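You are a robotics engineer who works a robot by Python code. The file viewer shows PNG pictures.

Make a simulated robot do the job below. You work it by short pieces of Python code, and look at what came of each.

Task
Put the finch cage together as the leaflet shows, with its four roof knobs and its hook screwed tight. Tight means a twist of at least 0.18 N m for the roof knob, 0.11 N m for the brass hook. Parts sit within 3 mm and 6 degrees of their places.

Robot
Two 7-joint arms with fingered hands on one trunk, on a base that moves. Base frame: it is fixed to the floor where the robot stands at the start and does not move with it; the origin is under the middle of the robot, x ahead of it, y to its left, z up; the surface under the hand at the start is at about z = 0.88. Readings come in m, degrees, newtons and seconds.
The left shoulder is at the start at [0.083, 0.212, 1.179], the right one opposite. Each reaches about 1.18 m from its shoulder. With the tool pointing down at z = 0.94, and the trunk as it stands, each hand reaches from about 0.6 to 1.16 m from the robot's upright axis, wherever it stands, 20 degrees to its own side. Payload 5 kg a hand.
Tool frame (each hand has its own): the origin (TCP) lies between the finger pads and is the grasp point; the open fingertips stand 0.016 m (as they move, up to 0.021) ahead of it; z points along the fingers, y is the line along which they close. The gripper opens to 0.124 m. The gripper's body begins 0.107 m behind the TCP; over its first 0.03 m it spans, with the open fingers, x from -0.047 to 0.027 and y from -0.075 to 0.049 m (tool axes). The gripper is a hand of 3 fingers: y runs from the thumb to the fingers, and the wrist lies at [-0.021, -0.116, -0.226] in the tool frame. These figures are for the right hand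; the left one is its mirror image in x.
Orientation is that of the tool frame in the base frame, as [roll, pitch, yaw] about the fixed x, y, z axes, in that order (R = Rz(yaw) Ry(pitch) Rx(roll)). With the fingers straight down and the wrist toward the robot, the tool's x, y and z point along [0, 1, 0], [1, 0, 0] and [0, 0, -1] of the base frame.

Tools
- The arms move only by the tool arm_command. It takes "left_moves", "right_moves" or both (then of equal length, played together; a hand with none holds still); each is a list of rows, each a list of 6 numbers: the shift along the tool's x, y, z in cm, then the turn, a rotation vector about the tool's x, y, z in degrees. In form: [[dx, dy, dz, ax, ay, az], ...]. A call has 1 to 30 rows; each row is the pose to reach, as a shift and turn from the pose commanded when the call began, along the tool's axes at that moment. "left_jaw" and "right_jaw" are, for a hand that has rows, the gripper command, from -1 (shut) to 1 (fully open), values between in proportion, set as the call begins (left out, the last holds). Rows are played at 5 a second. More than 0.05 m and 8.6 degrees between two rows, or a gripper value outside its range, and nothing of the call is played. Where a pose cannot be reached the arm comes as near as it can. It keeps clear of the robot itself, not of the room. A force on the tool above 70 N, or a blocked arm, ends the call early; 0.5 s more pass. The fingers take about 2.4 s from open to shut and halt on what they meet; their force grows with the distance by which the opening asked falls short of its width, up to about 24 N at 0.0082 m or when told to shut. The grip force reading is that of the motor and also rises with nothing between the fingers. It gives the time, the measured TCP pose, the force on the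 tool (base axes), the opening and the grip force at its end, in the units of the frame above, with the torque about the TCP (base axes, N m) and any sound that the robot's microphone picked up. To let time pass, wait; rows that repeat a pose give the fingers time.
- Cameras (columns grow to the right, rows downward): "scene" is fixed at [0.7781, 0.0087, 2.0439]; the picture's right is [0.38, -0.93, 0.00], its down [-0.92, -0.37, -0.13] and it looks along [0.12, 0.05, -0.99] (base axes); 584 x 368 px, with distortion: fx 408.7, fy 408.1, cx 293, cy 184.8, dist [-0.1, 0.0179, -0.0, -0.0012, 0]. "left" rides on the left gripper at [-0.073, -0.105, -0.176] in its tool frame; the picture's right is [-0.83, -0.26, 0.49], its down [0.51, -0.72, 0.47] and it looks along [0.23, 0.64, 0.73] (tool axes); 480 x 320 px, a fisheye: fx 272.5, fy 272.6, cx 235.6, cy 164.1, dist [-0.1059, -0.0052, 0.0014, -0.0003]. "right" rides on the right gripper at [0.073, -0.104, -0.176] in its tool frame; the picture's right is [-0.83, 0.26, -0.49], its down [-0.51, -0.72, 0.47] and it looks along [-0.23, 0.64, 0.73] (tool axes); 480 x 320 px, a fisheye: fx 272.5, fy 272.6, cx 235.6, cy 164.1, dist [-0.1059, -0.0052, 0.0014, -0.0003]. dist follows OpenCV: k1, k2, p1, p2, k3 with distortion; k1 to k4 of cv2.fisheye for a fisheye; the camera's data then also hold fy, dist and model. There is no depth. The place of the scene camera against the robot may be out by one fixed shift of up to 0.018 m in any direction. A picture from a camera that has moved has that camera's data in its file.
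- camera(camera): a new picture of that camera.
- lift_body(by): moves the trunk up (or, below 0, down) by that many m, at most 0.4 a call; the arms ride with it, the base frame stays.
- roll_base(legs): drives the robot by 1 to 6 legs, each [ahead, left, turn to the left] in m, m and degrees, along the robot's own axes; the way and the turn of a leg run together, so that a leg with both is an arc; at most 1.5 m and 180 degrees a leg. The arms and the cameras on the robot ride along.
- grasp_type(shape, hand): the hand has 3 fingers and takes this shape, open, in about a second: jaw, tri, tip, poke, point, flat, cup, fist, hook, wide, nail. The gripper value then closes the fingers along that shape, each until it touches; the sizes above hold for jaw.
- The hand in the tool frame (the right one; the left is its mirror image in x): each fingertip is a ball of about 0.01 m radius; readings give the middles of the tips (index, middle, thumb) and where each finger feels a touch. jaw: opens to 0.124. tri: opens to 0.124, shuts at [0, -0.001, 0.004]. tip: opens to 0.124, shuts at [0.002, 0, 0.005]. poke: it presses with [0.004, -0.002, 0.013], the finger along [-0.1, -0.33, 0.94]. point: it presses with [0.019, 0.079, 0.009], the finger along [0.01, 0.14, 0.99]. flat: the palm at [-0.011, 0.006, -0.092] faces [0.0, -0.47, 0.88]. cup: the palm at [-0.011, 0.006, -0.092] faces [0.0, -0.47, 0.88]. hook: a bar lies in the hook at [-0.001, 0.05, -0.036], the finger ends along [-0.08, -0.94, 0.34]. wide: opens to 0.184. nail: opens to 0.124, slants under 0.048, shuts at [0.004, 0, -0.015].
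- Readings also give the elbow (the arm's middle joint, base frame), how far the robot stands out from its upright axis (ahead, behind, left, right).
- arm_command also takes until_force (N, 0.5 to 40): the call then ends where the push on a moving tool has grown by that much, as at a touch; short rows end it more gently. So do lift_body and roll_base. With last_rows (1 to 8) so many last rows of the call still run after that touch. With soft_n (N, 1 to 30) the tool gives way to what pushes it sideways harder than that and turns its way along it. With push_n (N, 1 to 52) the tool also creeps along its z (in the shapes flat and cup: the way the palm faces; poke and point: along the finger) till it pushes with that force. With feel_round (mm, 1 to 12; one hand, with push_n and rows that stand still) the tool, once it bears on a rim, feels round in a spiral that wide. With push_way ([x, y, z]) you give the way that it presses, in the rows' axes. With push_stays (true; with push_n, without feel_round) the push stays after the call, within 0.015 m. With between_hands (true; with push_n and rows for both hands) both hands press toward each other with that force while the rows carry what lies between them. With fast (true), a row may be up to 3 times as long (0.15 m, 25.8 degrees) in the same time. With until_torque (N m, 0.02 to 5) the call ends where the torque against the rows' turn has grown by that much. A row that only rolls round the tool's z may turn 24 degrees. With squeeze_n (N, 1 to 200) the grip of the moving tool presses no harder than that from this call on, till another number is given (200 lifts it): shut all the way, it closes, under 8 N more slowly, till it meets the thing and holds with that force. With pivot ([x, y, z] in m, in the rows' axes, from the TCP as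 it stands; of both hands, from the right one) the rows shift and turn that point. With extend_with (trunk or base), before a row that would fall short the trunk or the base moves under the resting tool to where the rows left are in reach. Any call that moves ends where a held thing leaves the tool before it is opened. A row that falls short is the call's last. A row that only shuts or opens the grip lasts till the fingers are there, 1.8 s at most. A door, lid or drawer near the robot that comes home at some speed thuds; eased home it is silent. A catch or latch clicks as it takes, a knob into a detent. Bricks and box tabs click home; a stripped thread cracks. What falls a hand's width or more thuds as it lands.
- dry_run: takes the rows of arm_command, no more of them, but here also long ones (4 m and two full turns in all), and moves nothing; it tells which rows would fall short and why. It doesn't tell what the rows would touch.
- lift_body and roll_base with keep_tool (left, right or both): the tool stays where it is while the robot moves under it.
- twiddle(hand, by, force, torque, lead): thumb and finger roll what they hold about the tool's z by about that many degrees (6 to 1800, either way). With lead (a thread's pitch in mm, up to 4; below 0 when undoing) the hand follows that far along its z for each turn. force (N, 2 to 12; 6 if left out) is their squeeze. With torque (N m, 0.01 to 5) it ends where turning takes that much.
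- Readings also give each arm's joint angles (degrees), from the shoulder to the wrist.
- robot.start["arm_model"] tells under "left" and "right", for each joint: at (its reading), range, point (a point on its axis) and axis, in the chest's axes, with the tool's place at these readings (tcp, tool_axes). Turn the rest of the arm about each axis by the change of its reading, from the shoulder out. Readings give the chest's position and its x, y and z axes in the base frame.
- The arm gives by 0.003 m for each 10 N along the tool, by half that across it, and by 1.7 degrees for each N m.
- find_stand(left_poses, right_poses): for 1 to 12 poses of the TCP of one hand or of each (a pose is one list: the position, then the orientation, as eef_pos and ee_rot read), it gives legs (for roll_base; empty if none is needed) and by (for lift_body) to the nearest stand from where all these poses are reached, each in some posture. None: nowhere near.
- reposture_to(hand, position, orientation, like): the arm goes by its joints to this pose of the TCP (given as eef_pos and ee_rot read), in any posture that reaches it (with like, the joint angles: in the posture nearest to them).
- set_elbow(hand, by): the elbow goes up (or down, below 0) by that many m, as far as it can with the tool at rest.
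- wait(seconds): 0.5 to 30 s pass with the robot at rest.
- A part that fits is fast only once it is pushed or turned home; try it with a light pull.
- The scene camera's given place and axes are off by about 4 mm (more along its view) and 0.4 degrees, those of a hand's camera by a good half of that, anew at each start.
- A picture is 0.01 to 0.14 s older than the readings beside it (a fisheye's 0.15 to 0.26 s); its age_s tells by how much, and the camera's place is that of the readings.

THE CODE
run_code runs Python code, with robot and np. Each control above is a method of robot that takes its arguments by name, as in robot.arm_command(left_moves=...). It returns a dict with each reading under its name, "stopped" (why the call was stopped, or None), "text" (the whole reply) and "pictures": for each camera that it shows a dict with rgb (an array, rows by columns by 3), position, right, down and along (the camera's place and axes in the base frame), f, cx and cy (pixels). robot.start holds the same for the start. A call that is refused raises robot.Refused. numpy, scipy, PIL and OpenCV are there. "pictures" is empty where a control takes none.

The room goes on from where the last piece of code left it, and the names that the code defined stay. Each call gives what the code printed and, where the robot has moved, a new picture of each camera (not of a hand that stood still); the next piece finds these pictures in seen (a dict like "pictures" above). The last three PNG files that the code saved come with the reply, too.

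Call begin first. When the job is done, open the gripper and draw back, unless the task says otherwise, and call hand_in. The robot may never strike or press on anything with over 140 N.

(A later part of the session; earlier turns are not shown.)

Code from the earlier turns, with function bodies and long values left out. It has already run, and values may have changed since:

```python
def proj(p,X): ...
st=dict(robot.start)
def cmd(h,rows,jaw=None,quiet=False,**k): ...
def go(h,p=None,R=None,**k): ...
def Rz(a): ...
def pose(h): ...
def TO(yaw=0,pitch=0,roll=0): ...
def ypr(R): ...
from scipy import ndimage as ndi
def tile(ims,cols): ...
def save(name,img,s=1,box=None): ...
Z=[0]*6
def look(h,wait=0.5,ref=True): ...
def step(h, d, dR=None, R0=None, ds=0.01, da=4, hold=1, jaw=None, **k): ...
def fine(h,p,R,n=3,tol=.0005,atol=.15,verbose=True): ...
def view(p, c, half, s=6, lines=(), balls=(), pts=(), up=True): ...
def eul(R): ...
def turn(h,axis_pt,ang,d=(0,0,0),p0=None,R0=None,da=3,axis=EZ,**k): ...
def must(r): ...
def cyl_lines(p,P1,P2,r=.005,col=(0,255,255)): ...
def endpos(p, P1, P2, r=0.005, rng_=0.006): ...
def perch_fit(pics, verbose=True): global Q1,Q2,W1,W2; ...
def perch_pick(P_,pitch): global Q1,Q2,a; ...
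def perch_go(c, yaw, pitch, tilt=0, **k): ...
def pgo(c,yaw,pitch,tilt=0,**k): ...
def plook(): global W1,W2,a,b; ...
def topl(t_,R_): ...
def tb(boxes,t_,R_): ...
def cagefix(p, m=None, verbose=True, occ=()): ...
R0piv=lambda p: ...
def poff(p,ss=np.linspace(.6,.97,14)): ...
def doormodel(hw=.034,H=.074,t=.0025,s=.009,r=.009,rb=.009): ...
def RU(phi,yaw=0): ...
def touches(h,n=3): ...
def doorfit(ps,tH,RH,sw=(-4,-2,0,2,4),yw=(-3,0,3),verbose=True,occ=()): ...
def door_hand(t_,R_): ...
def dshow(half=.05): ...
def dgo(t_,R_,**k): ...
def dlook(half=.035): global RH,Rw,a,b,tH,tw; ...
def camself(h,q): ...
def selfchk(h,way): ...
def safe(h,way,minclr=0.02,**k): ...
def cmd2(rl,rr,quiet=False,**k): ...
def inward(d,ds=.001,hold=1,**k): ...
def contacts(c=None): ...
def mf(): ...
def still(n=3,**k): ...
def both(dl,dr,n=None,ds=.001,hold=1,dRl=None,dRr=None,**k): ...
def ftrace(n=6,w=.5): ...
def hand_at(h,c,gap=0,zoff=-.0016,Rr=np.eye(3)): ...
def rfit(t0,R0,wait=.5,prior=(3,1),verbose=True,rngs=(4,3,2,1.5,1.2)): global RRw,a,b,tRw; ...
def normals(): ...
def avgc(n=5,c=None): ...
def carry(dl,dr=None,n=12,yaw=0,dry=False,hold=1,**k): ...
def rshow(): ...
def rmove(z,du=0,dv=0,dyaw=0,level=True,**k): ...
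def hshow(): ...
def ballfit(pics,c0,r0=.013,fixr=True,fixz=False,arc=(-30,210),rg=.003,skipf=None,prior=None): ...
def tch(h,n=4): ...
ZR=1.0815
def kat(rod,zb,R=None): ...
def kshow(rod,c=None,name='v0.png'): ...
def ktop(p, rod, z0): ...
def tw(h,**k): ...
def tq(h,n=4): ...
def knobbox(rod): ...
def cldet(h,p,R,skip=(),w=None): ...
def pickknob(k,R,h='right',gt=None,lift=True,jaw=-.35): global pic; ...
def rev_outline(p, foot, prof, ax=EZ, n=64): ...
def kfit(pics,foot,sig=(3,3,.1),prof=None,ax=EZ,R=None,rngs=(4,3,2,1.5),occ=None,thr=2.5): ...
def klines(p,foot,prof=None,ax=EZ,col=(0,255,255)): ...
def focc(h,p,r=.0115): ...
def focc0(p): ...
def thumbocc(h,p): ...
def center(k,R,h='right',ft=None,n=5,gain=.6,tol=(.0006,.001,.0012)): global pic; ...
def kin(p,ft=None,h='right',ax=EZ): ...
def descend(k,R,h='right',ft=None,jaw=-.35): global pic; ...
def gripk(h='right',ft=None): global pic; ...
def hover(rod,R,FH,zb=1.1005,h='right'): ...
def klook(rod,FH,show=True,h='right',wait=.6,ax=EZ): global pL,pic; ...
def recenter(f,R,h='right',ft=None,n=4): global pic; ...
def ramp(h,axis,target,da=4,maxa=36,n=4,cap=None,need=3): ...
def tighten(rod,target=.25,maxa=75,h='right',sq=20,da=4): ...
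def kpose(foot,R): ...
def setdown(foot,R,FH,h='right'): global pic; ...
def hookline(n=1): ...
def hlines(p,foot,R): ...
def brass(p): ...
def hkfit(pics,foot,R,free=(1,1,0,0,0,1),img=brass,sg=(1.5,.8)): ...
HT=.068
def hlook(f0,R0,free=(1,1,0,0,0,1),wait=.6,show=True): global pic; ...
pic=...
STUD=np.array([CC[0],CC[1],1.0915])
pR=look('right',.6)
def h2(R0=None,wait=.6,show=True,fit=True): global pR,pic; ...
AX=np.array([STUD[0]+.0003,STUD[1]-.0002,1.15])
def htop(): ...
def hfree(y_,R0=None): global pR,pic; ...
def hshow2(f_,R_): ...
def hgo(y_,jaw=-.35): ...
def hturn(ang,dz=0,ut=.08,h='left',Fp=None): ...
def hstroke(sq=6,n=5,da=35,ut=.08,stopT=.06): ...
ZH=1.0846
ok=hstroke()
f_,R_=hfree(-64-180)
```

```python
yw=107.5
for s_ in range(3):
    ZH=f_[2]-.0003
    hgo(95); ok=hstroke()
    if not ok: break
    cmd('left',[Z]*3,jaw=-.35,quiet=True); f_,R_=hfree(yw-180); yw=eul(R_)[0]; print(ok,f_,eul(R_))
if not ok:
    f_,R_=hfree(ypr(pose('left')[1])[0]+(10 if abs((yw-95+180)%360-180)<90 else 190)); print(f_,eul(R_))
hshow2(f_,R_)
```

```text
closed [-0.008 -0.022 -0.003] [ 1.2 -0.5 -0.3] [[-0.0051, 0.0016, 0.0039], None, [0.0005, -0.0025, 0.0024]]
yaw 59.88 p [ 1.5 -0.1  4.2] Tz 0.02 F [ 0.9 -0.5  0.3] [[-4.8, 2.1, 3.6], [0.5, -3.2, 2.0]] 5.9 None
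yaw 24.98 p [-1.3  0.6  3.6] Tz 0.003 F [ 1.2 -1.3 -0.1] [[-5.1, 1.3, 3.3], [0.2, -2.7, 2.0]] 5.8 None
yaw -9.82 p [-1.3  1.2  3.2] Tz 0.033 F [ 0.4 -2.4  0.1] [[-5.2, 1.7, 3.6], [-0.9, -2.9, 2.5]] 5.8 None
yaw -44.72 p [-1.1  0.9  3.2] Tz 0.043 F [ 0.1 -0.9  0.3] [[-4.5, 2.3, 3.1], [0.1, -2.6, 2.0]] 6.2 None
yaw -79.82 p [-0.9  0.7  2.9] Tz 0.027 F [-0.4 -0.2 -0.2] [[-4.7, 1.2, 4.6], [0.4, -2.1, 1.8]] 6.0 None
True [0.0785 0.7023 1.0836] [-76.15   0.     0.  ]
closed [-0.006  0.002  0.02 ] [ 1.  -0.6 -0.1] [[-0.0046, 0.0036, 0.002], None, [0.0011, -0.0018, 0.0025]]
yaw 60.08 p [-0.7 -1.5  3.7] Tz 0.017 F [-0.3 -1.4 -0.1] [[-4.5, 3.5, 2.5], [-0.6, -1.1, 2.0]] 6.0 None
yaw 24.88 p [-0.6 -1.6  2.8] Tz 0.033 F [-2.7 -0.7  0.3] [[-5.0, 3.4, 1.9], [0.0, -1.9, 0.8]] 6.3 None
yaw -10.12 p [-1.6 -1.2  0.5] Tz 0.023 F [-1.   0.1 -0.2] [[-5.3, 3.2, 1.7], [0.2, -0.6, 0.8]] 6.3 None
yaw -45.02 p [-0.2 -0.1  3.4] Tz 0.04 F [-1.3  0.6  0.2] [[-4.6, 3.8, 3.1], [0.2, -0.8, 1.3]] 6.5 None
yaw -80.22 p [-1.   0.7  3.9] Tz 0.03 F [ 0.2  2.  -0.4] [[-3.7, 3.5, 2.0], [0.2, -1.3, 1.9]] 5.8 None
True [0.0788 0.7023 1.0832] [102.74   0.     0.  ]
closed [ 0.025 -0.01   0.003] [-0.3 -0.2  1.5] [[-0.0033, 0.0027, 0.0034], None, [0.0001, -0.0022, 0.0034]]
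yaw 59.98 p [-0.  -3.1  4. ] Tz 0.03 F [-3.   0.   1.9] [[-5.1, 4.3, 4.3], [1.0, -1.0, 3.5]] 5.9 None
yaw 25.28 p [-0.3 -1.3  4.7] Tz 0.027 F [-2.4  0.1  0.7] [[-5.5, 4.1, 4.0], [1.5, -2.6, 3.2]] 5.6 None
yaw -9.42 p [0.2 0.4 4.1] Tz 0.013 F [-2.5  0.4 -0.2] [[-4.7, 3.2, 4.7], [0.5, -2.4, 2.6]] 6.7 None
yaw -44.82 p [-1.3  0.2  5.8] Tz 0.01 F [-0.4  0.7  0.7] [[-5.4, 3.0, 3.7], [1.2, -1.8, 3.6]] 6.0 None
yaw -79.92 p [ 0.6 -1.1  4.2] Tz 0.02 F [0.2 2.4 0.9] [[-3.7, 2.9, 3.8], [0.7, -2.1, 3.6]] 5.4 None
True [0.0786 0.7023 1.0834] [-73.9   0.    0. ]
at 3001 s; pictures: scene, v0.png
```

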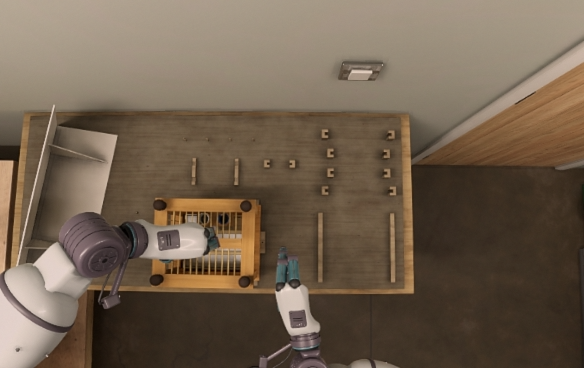

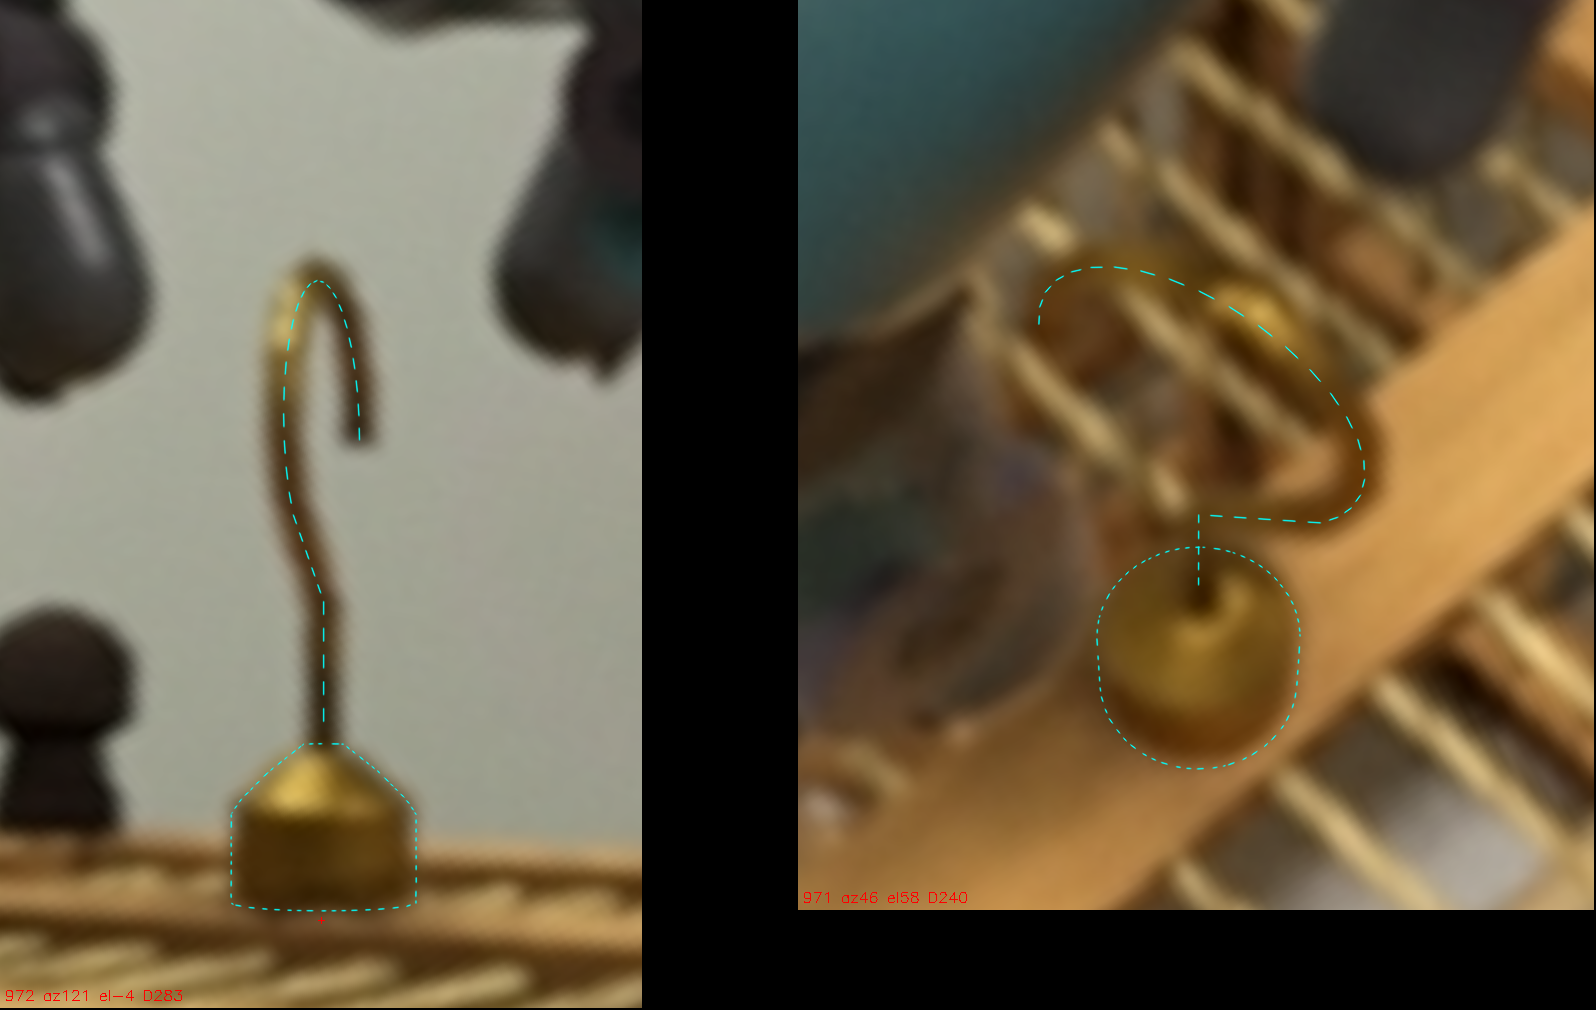

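```python
for s_ in range(3):
    ZH=1.0825
    hgo(95); ok=hstroke()
    if not ok: break
    cmd('left',[Z]*3,jaw=-.35,quiet=True); f_,R_=hfree(yw-180); yw=eul(R_)[0]; print(ok,f_,eul(R_))
if not ok:
    f_,R_=hfree(ypr(pose('left')[1])[0]+(15 if abs((yw-95+180)%360-180)<90 else 195)); print(f_,eul(R_))
hshow2(f_,R_)
```

```text
closed [0.011 0.01  0.033] [ 0.4 -0.3  0.1] [[-0.0052, 0.0007, 0.0052], None, [0.0007, -0.0042, 0.004]]
yaw 60.08 p [-1.1 -1.9  5.5] Tz 0.013 F [-0.3 -0.3  0. ] [[-3.2, 1.8, 5.1], [0.4, -2.5, 4.1]] 6.1 None
yaw 25.18 p [-1.8 -1.4  4.9] Tz 0.02 F [-0.9  2.1 -0.2] [[-4.1, 2.9, 4.0], [0.3, -2.1, 3.5]] 5.7 None
yaw -9.92 p [-2.3 -0.8  5.5] Tz 0.007 F [-0.4  2.3 -0.5] [[-4.3, 3.6, 3.9], [1.2, -2.2, 4.3]] 5.7 None
yaw -45.12 p [-0.3  1.3  4.3] Tz 0.033 F [1.7 2.4 0.1] [[-4.3, 1.7, 4.3], [1.7, -1.8, 3.3]] 5.5 None
yaw -80.02 p [0.5 0.9 5.8] Tz 0.023 F [ 2.1  0.3 -0. ] [[-3.5, 1.4, 5.5], [0.0, -3.3, 3.7]] 5.8 None
True [0.0784 0.7023 1.083 ] [106.75   0.     0.  ]
closed [-0.023 -0.013  0.023] [ 0.4 -0.1  0.1] [[-0.0057, 0.0009, 0.0028], None, [0.0003, -0.0042, 0.0033]]
yaw 60.18 p [-2.2 -2.2  4.8] Tz 0.08 F [0.4 0.8 0.9] [[-6.7, 3.8, 5.4], [1.1, -4.8, 4.7]] 5.9 None
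[0.0787 0.7023 1.083 ] [90.83  0.    0.  ]
at 3051 s; pictures: scene, left, v0.png
```

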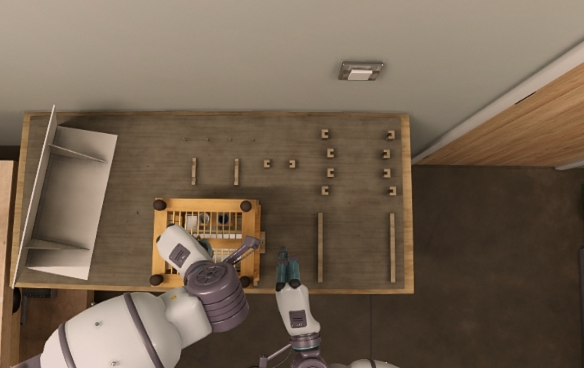

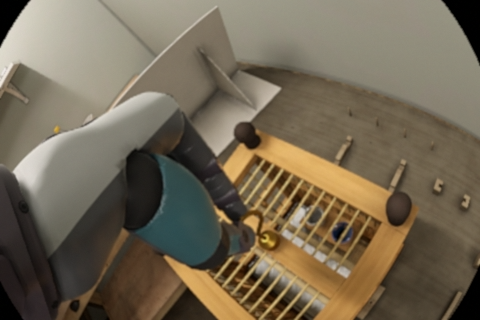

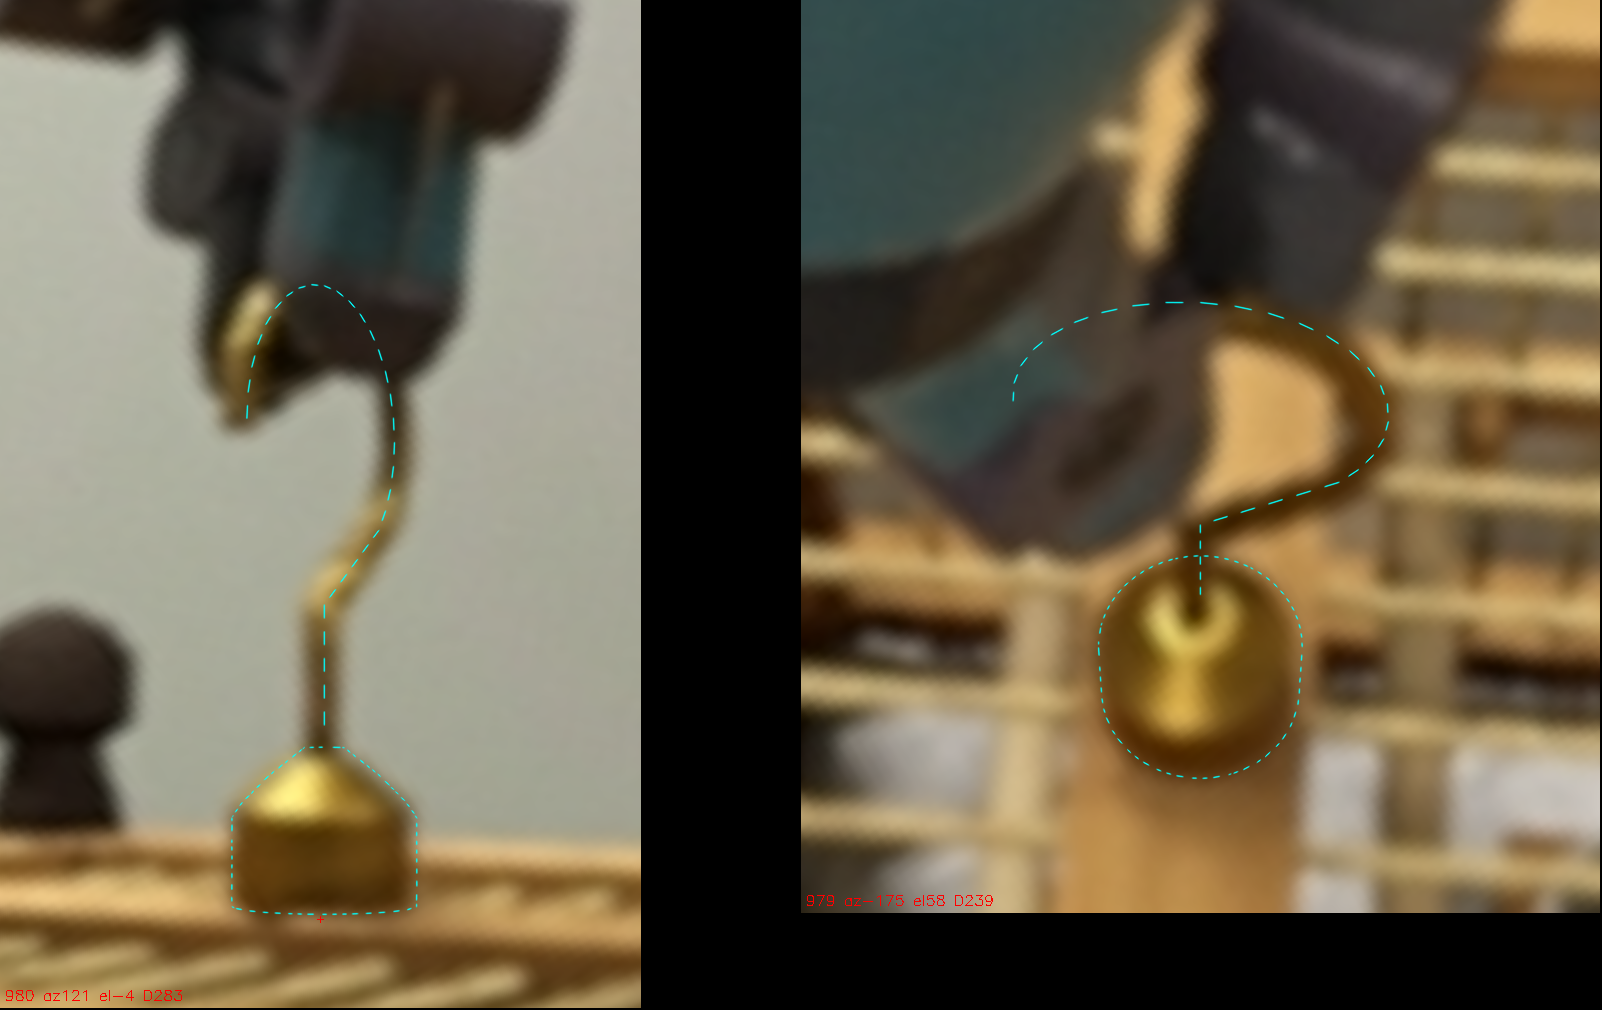

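```python
def hyaw(y0):
    p=look('right',0); f_,R_=hkfit([p],np.array([*STUD[:2],1.0825]),Rz(y0),free=(1,0,1,0,0,1)); return round(eul(R_)[0],1)
def htight(target,y0,da=5,maxa=80,sq=15):
    cmd('left',[Z]*3,jaw=-.8,squeeze_n=sq,quiet=True); cmd('left',[Z]*4,jaw=-1,quiet=True); T_,F_=tq('left',3); print('closed',T_.round(3),F_.round(1),st.get('left_touch'),st['left_grip_force'])
    hist=[]; y=y0
    for i in range(int(maxa/da)):
        p_,R_=pose('left'); d=np.clip(F_*[1,1,0]*.0002,-.0006,.0006)
        r=turn('left',p_+R_@[-.0008,-.0003,0],-da,d=d,da=da/2,quiet=True); T_,F_=tq('left',6); hist.append(T_[2]); y=hyaw(y); t=st.get('left_touch')
        print('hand',ypr(pose('left')[1])[0],'ring',y,'Tz',T_[2].round(3),'F',F_.round(1),[np.round(np.array(x)*1000,1).tolist() if isinstance(x,list) else None for x in t[::2]],st['left_grip_force'],r['stopped'] or '')
        if r['stopped'] or np.linalg.norm(F_)>7 or T_[2]>target*1.2 or (len(hist)>1 and np.mean(hist[-2:])>=target): break
    T_,F_=tq('left',10); print('held',T_.round(3),F_.round(1)); return y
ZH=1.0808
hgo(88); y=hyaw(90); print(y)
y=htight(.155,y)
cmd('left',[Z]*3,jaw=-.35,quiet=True); f_,R_=hfree(y); print(f_,eul(R_)); hshow2(f_,R_)
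```

```text
88.7
closed [-0.015 -0.012  0.053] [ 1.  -1.9  0.3] [[-0.0047, 0.0029, 0.001], None, [0.0, -0.0017, 0.0014]] 14.9
hand 83.48 ring 85.5 Tz 0.078 F [ 0.8 -1.5 -0.2] [[-5.4, 2.3, 1.6], [-0.2, -3.4, 0.7]] 15.3 
hand 78.48 ring 90.8 Tz 0.078 F [-0.7 -1.3 -2.8] [[-5.8, 2.6, 3.0], [-0.1, -1.6, 2.1]] 15.3 
hand 73.28 ring 86.1 Tz 0.11 F [ 0.5 -1.7 -2.4] [[-5.8, 3.5, 3.0], [0.2, -1.9, 1.8]] 15.1 
hand 68.68 ring 83.2 Tz 0.14 F [-0.5 -1.5 -2.8] [[-7.0, 3.1, 2.9], [1.9, -3.0, 2.8]] 15.6 
hand 63.38 ring 81.0 Tz 0.138 F [ 0.5 -1.1 -1.8] [[-7.1, 3.7, 2.5], [0.9, -3.4, 2.7]] 15.0 
hand 58.58 ring 79.3 Tz 0.182 F [-1.6 -1.3 -2.3] [[-6.9, 5.1, 3.7], [1.8, -3.2, 1.9]] 14.5 
held [-0.023  0.026  0.171] [-1.2  0.4 -1.8]
[0.0787 0.7023 1.0835] [75.15  0.    0.  ]
at 3084 s; pictures: scene, left, v0.png
```

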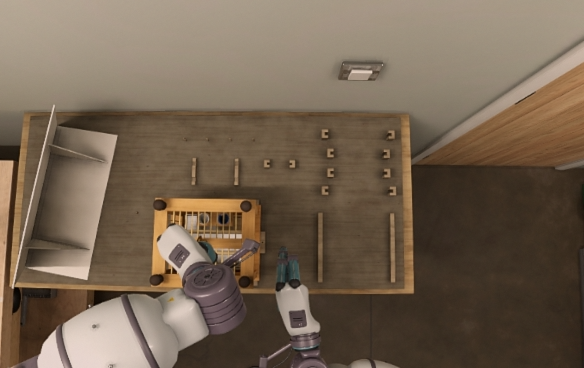

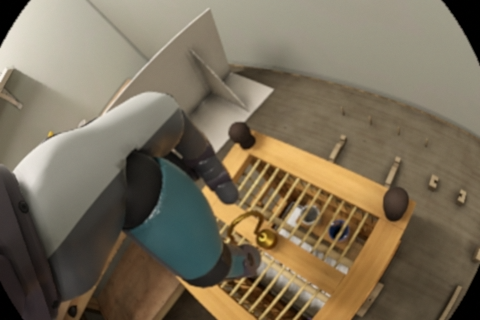

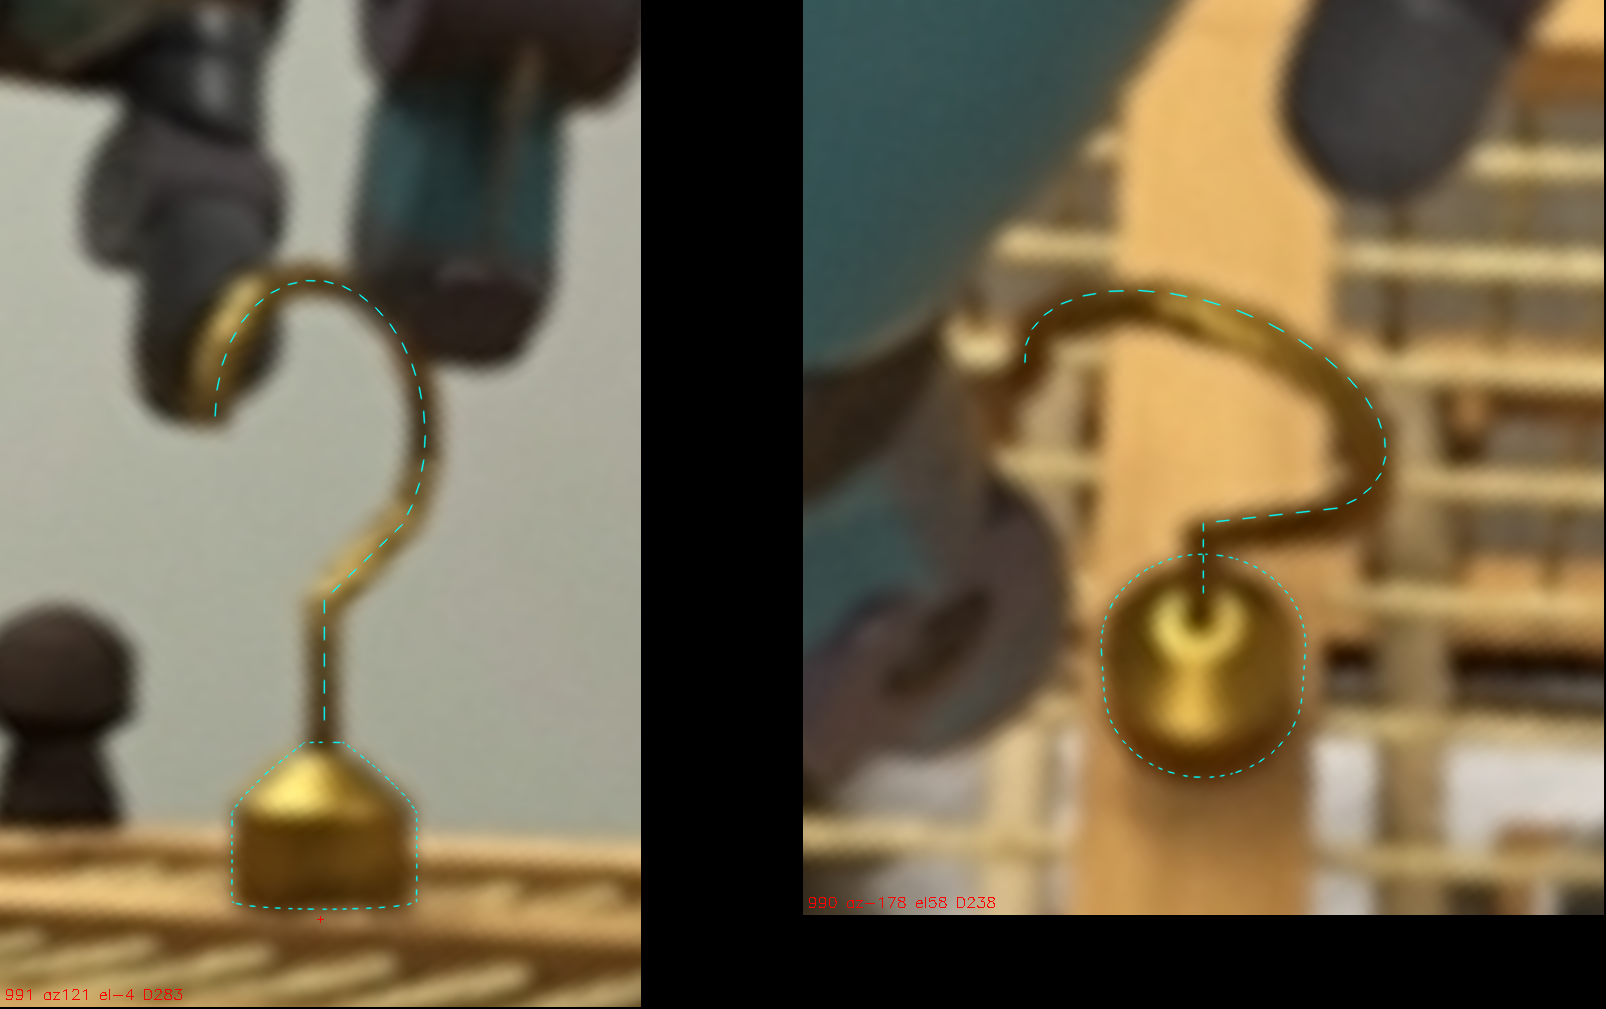

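```python
def hback(sq=6,n=5,da=35,dz=.0001):
    cmd('left',[Z]*3,jaw=-.8,squeeze_n=sq,quiet=True); cmd('left',[Z]*4,jaw=-1,quiet=True); T_,F_=tq('left',3); print('closed',T_.round(3),F_.round(1),st.get('left_touch'))
    for i in range(n):
        r,T_,F_=hturn(-da,dz=dz,ut=.25,Fp=F_)
        if r['stopped'] or np.linalg.norm(F_)>7: return False
    return True
ZH=1.0815; hgo(-80); ok=hback(sq=12)
cmd('left',[Z]*3,jaw=-.35,quiet=True); f_,R_=hfree(76+180); yw=eul(R_)[0]; print(ok,f_,eul(R_)); hshow2(f_,R_)
```

```text
closed [ 0.008 -0.007 -0.047] [ 0.2 -1.1 -0.4] [[-0.0005, 0.0035, 0.0033], None, [-0.0026, -0.0035, 0.0023]]
yaw -44.92 p [-0.1  3.5  2.9] Tz -0.037 F [-2.5  0.6 -0.2] [[-1.6, 1.9, 2.5], [-3.5, -2.6, 2.2]] 12.3 None
yaw -10.12 p [-2.3  1.5  4. ] Tz -0.03 F [-1.6 -1.   0.1] [[-2.2, 2.5, 2.2], [-3.5, -2.8, 2.3]] 11.9 None
yaw 24.78 p [-1.9  1.1  3.9] Tz -0.037 F [-1.7 -3.  -0.6] [[-2.0, 2.1, 3.8], [-3.0, -2.4, 2.6]] 12.2 None
yaw 59.98 p [-0.6 -1.5  4. ] Tz -0.043 F [ 1.2 -2.1 -0.3] [[-2.0, 1.6, 3.7], [-3.1, -2.6, 3.4]] 12.1 None
yaw 95.08 p [-0.3 -0.7  4.6] Tz -0.04 F [ 3.  -1.6  0. ] [[-1.5, 1.8, 5.1], [-3.3, -3.0, 2.9]] 11.7 None
True [0.0793 0.7023 1.0831] [-100.33    0.      0.  ]
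at 3113 s; pictures: scene, left, v0.png
```

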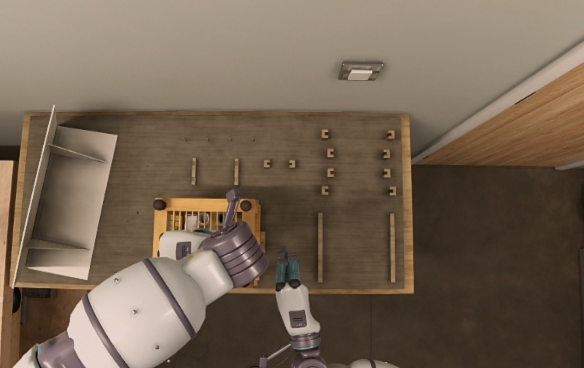

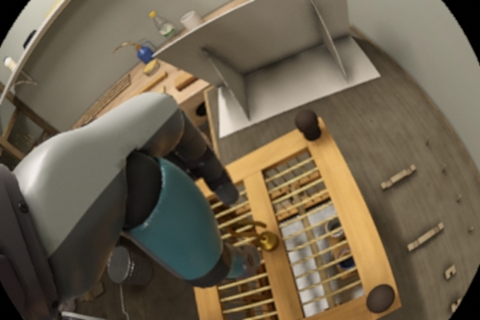

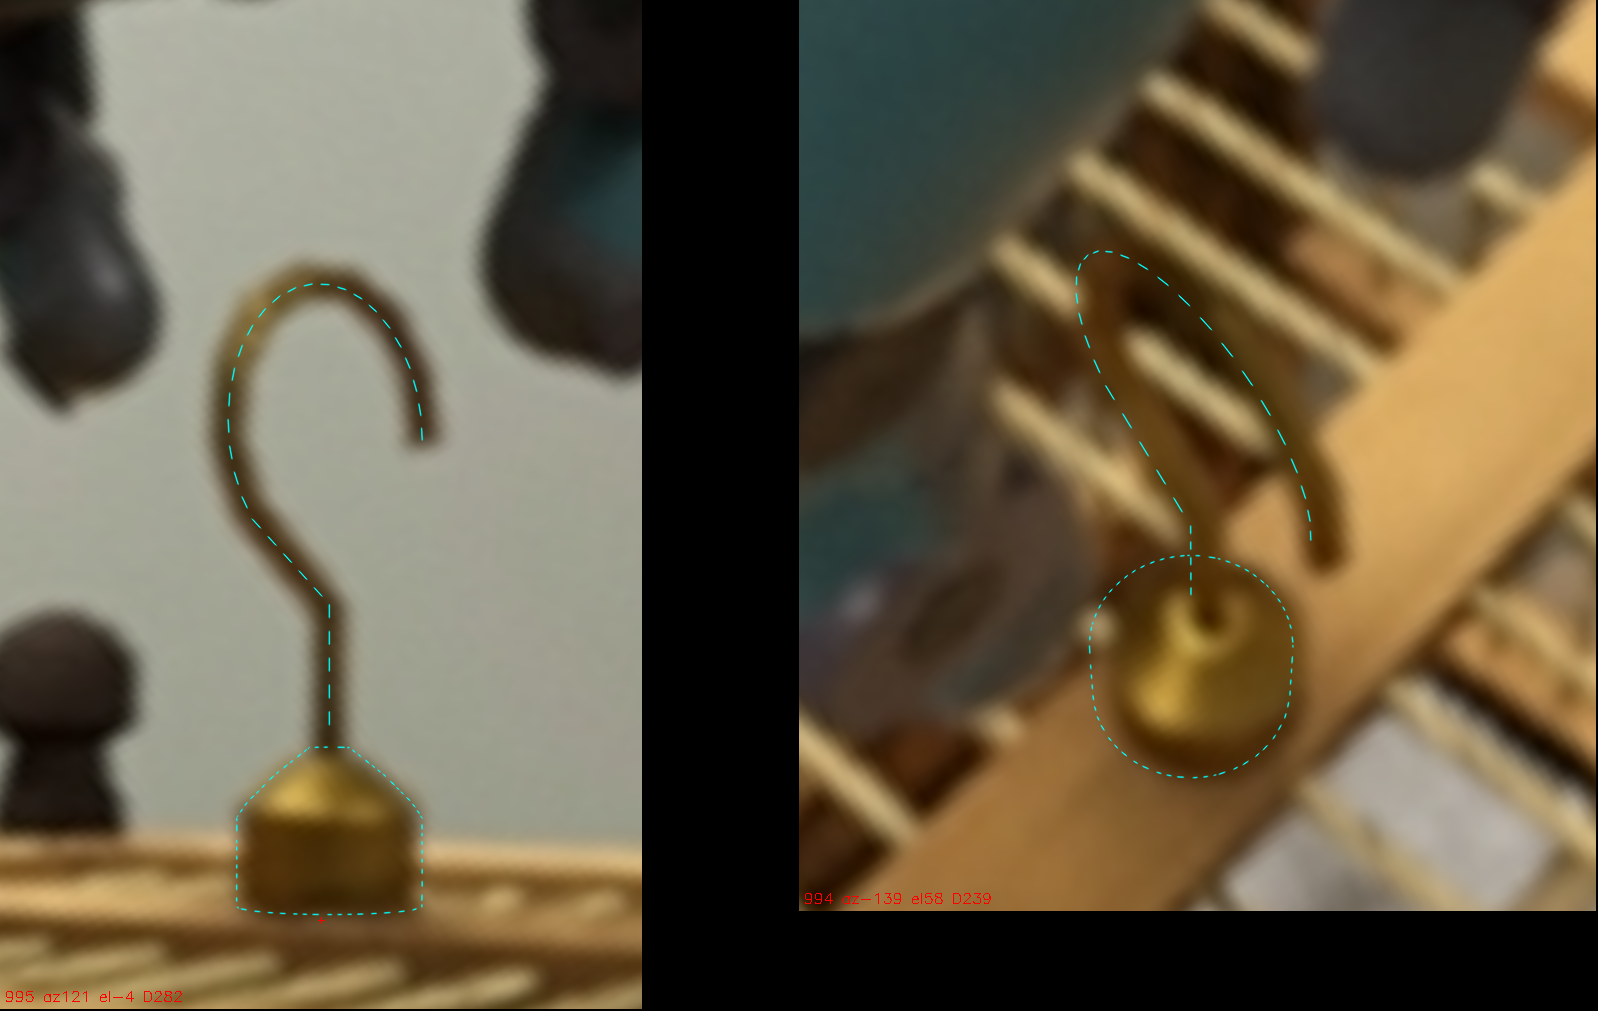

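```python
for s_ in range(4):
    ZH=1.0822+.0005*s_
    hgo(-80); ok=hback(sq=8)
    if not ok: break
    cmd('left',[Z]*3,jaw=-.35,quiet=True); f_,R_=hfree(yw+180); yw=eul(R_)[0]; print(ok,f_,eul(R_))
hshow2(f_,R_)
```

```text
closed [-0.017  0.003 -0.007] [-0.3  0.1 -0.3] [[-0.0004, 0.0032, 0.0034], None, [-0.0023, -0.0031, 0.0032]]
yaw -44.82 p [-0.6  0.8  3.3] Tz -0.01 F [ 0.1 -1.6 -0.2] [[0.3, 4.4, 3.3], [-4.7, -3.1, 3.1]] 3.3 None
yaw -9.92 p [-0.3  1.1  4.5] Tz -0.033 F [ 1.  -0.7  0.6] [[0.0, 4.6, 3.2], [-3.3, -2.6, 2.6]] 3.1 None
yaw 25.18 p [ 0.4 -2.   4.5] Tz -0.017 F [ 0.8 -0.2 -0.3] [[0.0, 3.9, 2.8], [-4.6, -2.7, 3.1]] 4.0 None
yaw 60.08 p [ 0.3 -1.5  4.4] Tz 0.0 F [0.9 0.4 0.3] [[1.1, 3.5, 2.7], [-3.1, -3.0, 2.5]] 3.6 None
yaw 95.18 p [ 0.5 -0.2  4. ] Tz -0.04 F [ 1.   0.5 -0.4] [[0.4, 4.0, 3.9], [-2.5, -2.4, 2.7]] 3.7 None
True [0.0791 0.7023 1.0839] [70.28  0.    0.  ]
closed [-0.002  0.004  0.003] [-0.7 -0.2  0.6] [[0.0011, 0.0042, 0.0033], None, [-0.0043, -0.0036, 0.0043]]
yaw -44.72 p [-0.7 -0.   3.9] Tz -0.05 F [ 0.5 -1.2  0.2] [[0.7, 4.6, 2.5], [-4.2, -4.1, 3.5]] 3.9 None
yaw -10.02 p [-0.8 -0.1  3.6] Tz -0.013 F [ 0.4  0.5 -0. ] [[1.1, 4.6, 2.8], [-4.5, -3.1, 3.3]] 4.2 None
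yaw 25.08 p [-1.9 -0.5  4.3] Tz -0.003 F [ 0.4 -0.2  0.1] [[1.1, 4.1, 3.0], [-3.7, -4.0, 1.9]] 3.9 None
yaw 60.28 p [-0.3 -0.6  3.9] Tz -0.013 F [ 0.4 -0.  -0.4] [[1.1, 3.4, 2.1], [-4.6, -4.3, 3.0]] 3.9 None
yaw 95.08 p [-0.1 -0.9  4.3] Tz -0.03 F [ 2.6 -1.7 -0.5] [[-1.2, 2.0, 3.1], [-3.9, -4.1, 1.9]] 7.8 None
True [0.0789 0.7023 1.0842] [-107.8    0.     0. ]
closed [-0.026  0.007 -0.02 ] [-1.8 -0.5  0.1] [[-0.0009, 0.0015, 0.0033], None, [-0.0036, -0.0035, 0.0032]]
yaw -45.02 p [-0.6 -0.5  5.6] Tz -0.05 F [ 0.2 -0.4 -0.5] [[-0.3, 2.9, 3.8], [-4.4, -3.4, 3.7]] 3.1 None
yaw -10.02 p [-0.4 -1.   5.4] Tz -0.027 F [ 0.5 -0.7  0.1] [[-0.9, 3.2, 4.0], [-4.2, -3.2, 4.3]] 3.6 None
yaw 25.18 p [-0.8  0.1  3.4] Tz -0.01 F [1.2 1.6 0.5] [[-1.0, 3.0, 3.0], [-2.8, -2.7, 2.9]] 7.9 None
yaw 59.98 p [0.8 0.5 5.6] Tz -0.04 F [ 0.5  0.8 -0.2] [[-1.0, 3.3, 4.1], [-4.3, -3.0, 4.2]] 4.5 None
yaw 95.08 p [-0.2 -1.2  5.6] Tz -0.023 F [0.1 1.  0.5] [[-1.6, 2.7, 4.7], [-3.7, -3.2, 3.8]] 3.7 None
True [0.0787 0.7023 1.0852] [70.97  0.    0.  ]
closed [-0.005  0.006 -0.04 ] [-1.6 -0.5  0.3] [[0.0011, 0.0036, 0.0037], None, [-0.0037, -0.0038, 0.0045]]
yaw -45.02 p [-0.3  0.6  6.2] Tz -0.037 F [-0.1 -1.2 -0.2] [[0.8, 4.0, 3.0], [-4.3, -3.3, 2.7]] 3.7 None
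yaw -10.02 p [0.4 0.8 5.2] Tz -0.03 F [ 1.  -0.4  0.7] [[-0.1, 3.9, 4.7], [-4.4, -2.9, 3.8]] 3.6 None
yaw 24.98 p [0.5 0.6 4.9] Tz -0.033 F [ 0.9 -0.2 -0.2] [[-0.1, 2.4, 2.8], [-4.4, -3.0, 2.8]] 3.1 None
yaw 59.78 p [-0.5 -0.5  4.5] Tz -0.013 F [ 0.2  0.  -0. ] [[0.3, 2.8, 3.2], [-3.9, -3.2, 2.6]] 3.6 None
yaw 94.98 p [-0.4 -1.2  4.4] Tz -0.027 F [ 1.  -0.2  0.2] [[0.0, 2.5, 3.5], [-3.8, -4.3, 2.9]] 3.6 None
True [0.0787 0.7023 1.0855] [-109.37    0.      0.  ]
at 3239 s; pictures: scene, left, v0.png
```

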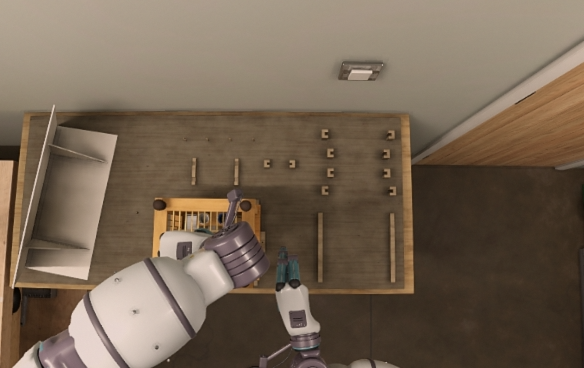

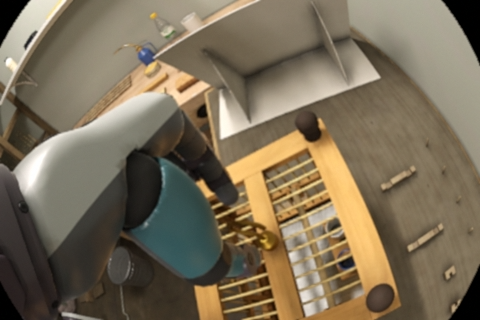

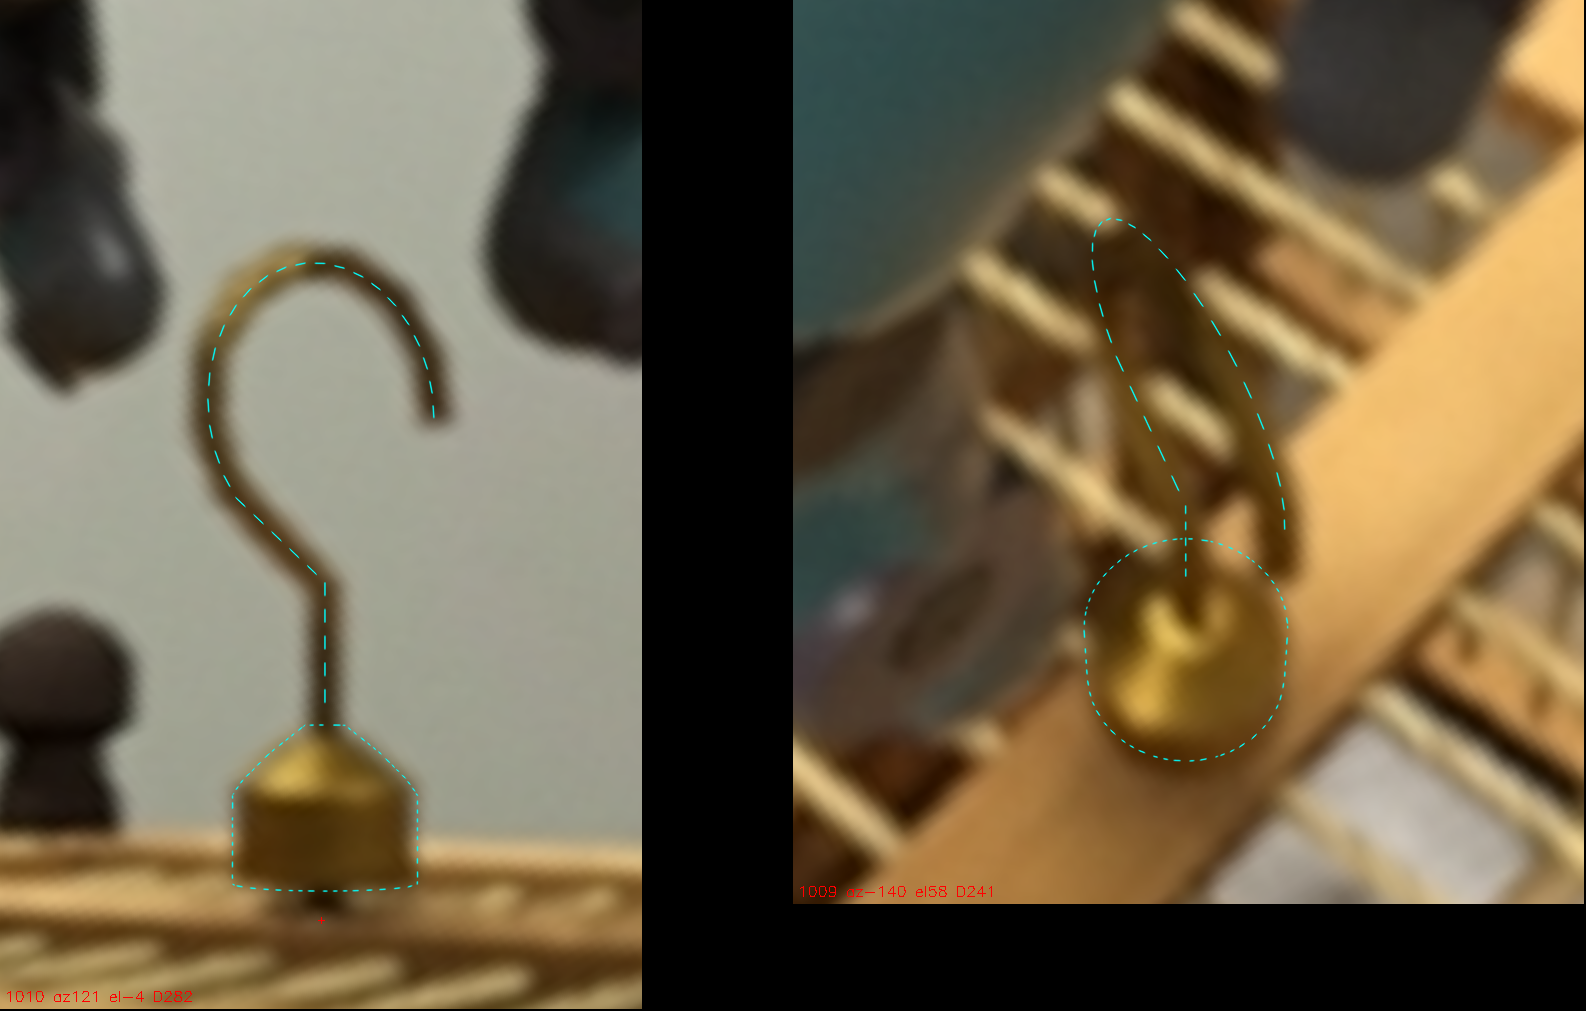

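```python
ZH=1.0842
hgo(-80); ok=hback(sq=5,n=5,da=37,dz=.0002)
print(st['left_joint angles'])
f_,R_=hfree(85); print(ok,f_,eul(R_))
r=step('left',[0,0,.0025],ds=.0005,until_force=2.0); T_,F_=tq('left',4); print(T_.round(3),F_.round(1),st.get('left_touch'))
f_,R_=hfree(eul(R_)[0]); print(f_,eul(R_)); hshow2(f_,R_)
```

```text
closed [ 0.025  0.019 -0.02 ] [-0.1 -0.  -0.3] [[0.0006, 0.0038, 0.0041], None, [-0.0042, -0.0031, 0.0033]]
yaw -43.32 p [-1.6  0.3  6.2] Tz -0.03 F [-0.3 -1.  -0.2] [[-0.5, 4.4, 4.3], [-4.0, -2.9, 3.4]] 5.4 None
yaw -6.22 p [-1.9 -0.3  6.3] Tz -0.043 F [-0.5 -1.7  0.1] [[-0.2, 3.0, 3.7], [-3.7, -2.1, 2.8]] 4.5 None
yaw 31.08 p [-1.7 -0.3  6.2] Tz -0.033 F [ 0.6 -2.4 -0.2] [[-0.5, 3.0, 3.8], [-3.7, -2.3, 3.5]] 5.2 None
yaw 67.78 p [ 0.1 -1.8  6.9] Tz -0.033 F [ 1.2 -2.1  0.3] [[-0.9, 2.8, 4.2], [-3.9, -4.7, 3.9]] 4.9 None
yaw 105.08 p [-0.6 -2.1  7.3] Tz 0.01 F [-0.2 -0.1  0.1] [[-3.3, 2.3, 3.2], [-2.8, -1.7, 3.8]] 5.2 None
[118.1, 21.5, -120.3, 81.2, 99.3, -105.8, 158.1]
True [0.0784 0.7023 1.0864] [100.4   0.    0. ]
t=3269.0 stop=None l p=[0.078  0.7013 1.1607] ypr=[105.08  -0.3    0.2 ] F=[ 0.3  0.3 -0.9] T=[0.01 0.02 0.  ] w=0.0015 g=5.3 left_touch: [[-0.0032, 0.0021, 0.0032], -, [-0.0021, -0.0019, 0.0028]]
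[-0.01  -0.004 -0.01 ] [ 0.5 -0.3 -0.6] [[-0.0035, 0.0027, 0.0042], None, [-0.0025, -0.0017, 0.0036]]
[0.0774 0.7023 1.0873] [95.33  0.    0.  ]
at 3271 s; pictures: scene, left, v0.png
```

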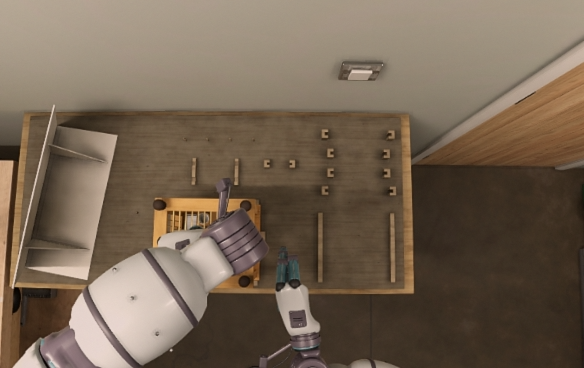

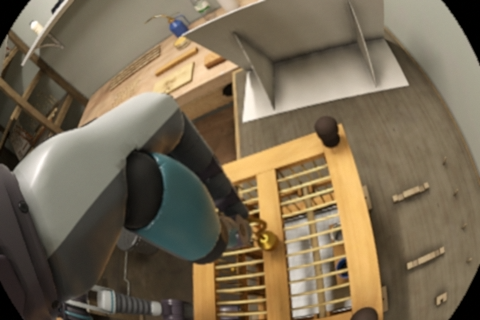

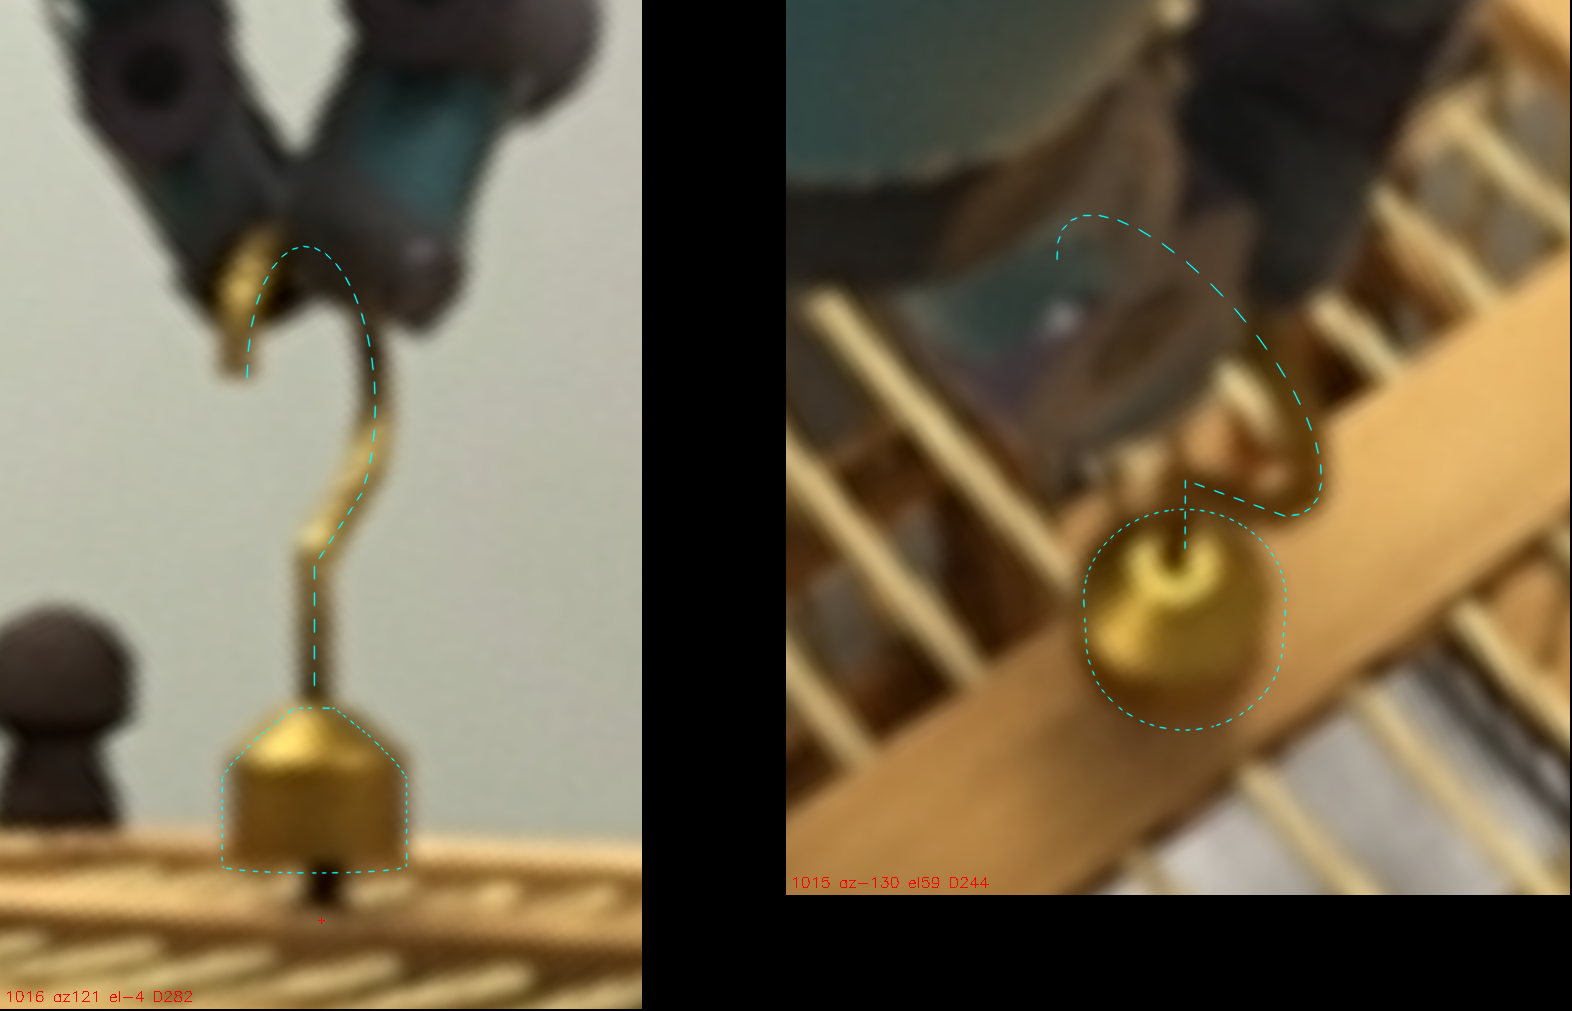

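```python
pz=pose('left')[0][2]
for y_ in(70,35,2):
    R=TO(y_,0); must(go('left',np.array([*STUD[:2],pz+.0005])-R@[-.0005,-.0003,0],R,da=5,quiet=True))
T_,F_=tq('left',3); print(T_.round(3),F_.round(1),st.get('left_touch'))
pic=look('left',.6); pR=look('right',0)
fa,Ra=hkfit([pR],np.array([*STUD[:2],1.088]),Rz(-8),free=(1,0,1,0,0,1)); print(fa,eul(Ra),ypr(pic['R']))
f_,R_=np.array([*STUD[:2],fa[2]]),Rz(ypr(pic['R'])[0]-10); hshow2(f_,R_)
```

```text
[0.01  0.017 0.023] [-1.5  0.4  2.4] [[-0.004, 0.0034, 0.0072], None, [0.0019, -0.0028, 0.0075]]
[0.0784 0.7023 1.0859] [28.69  0.    0.  ] [ 2.02  0.12 -0.08]
at 3278 s; pictures: scene, left, v0.png
```

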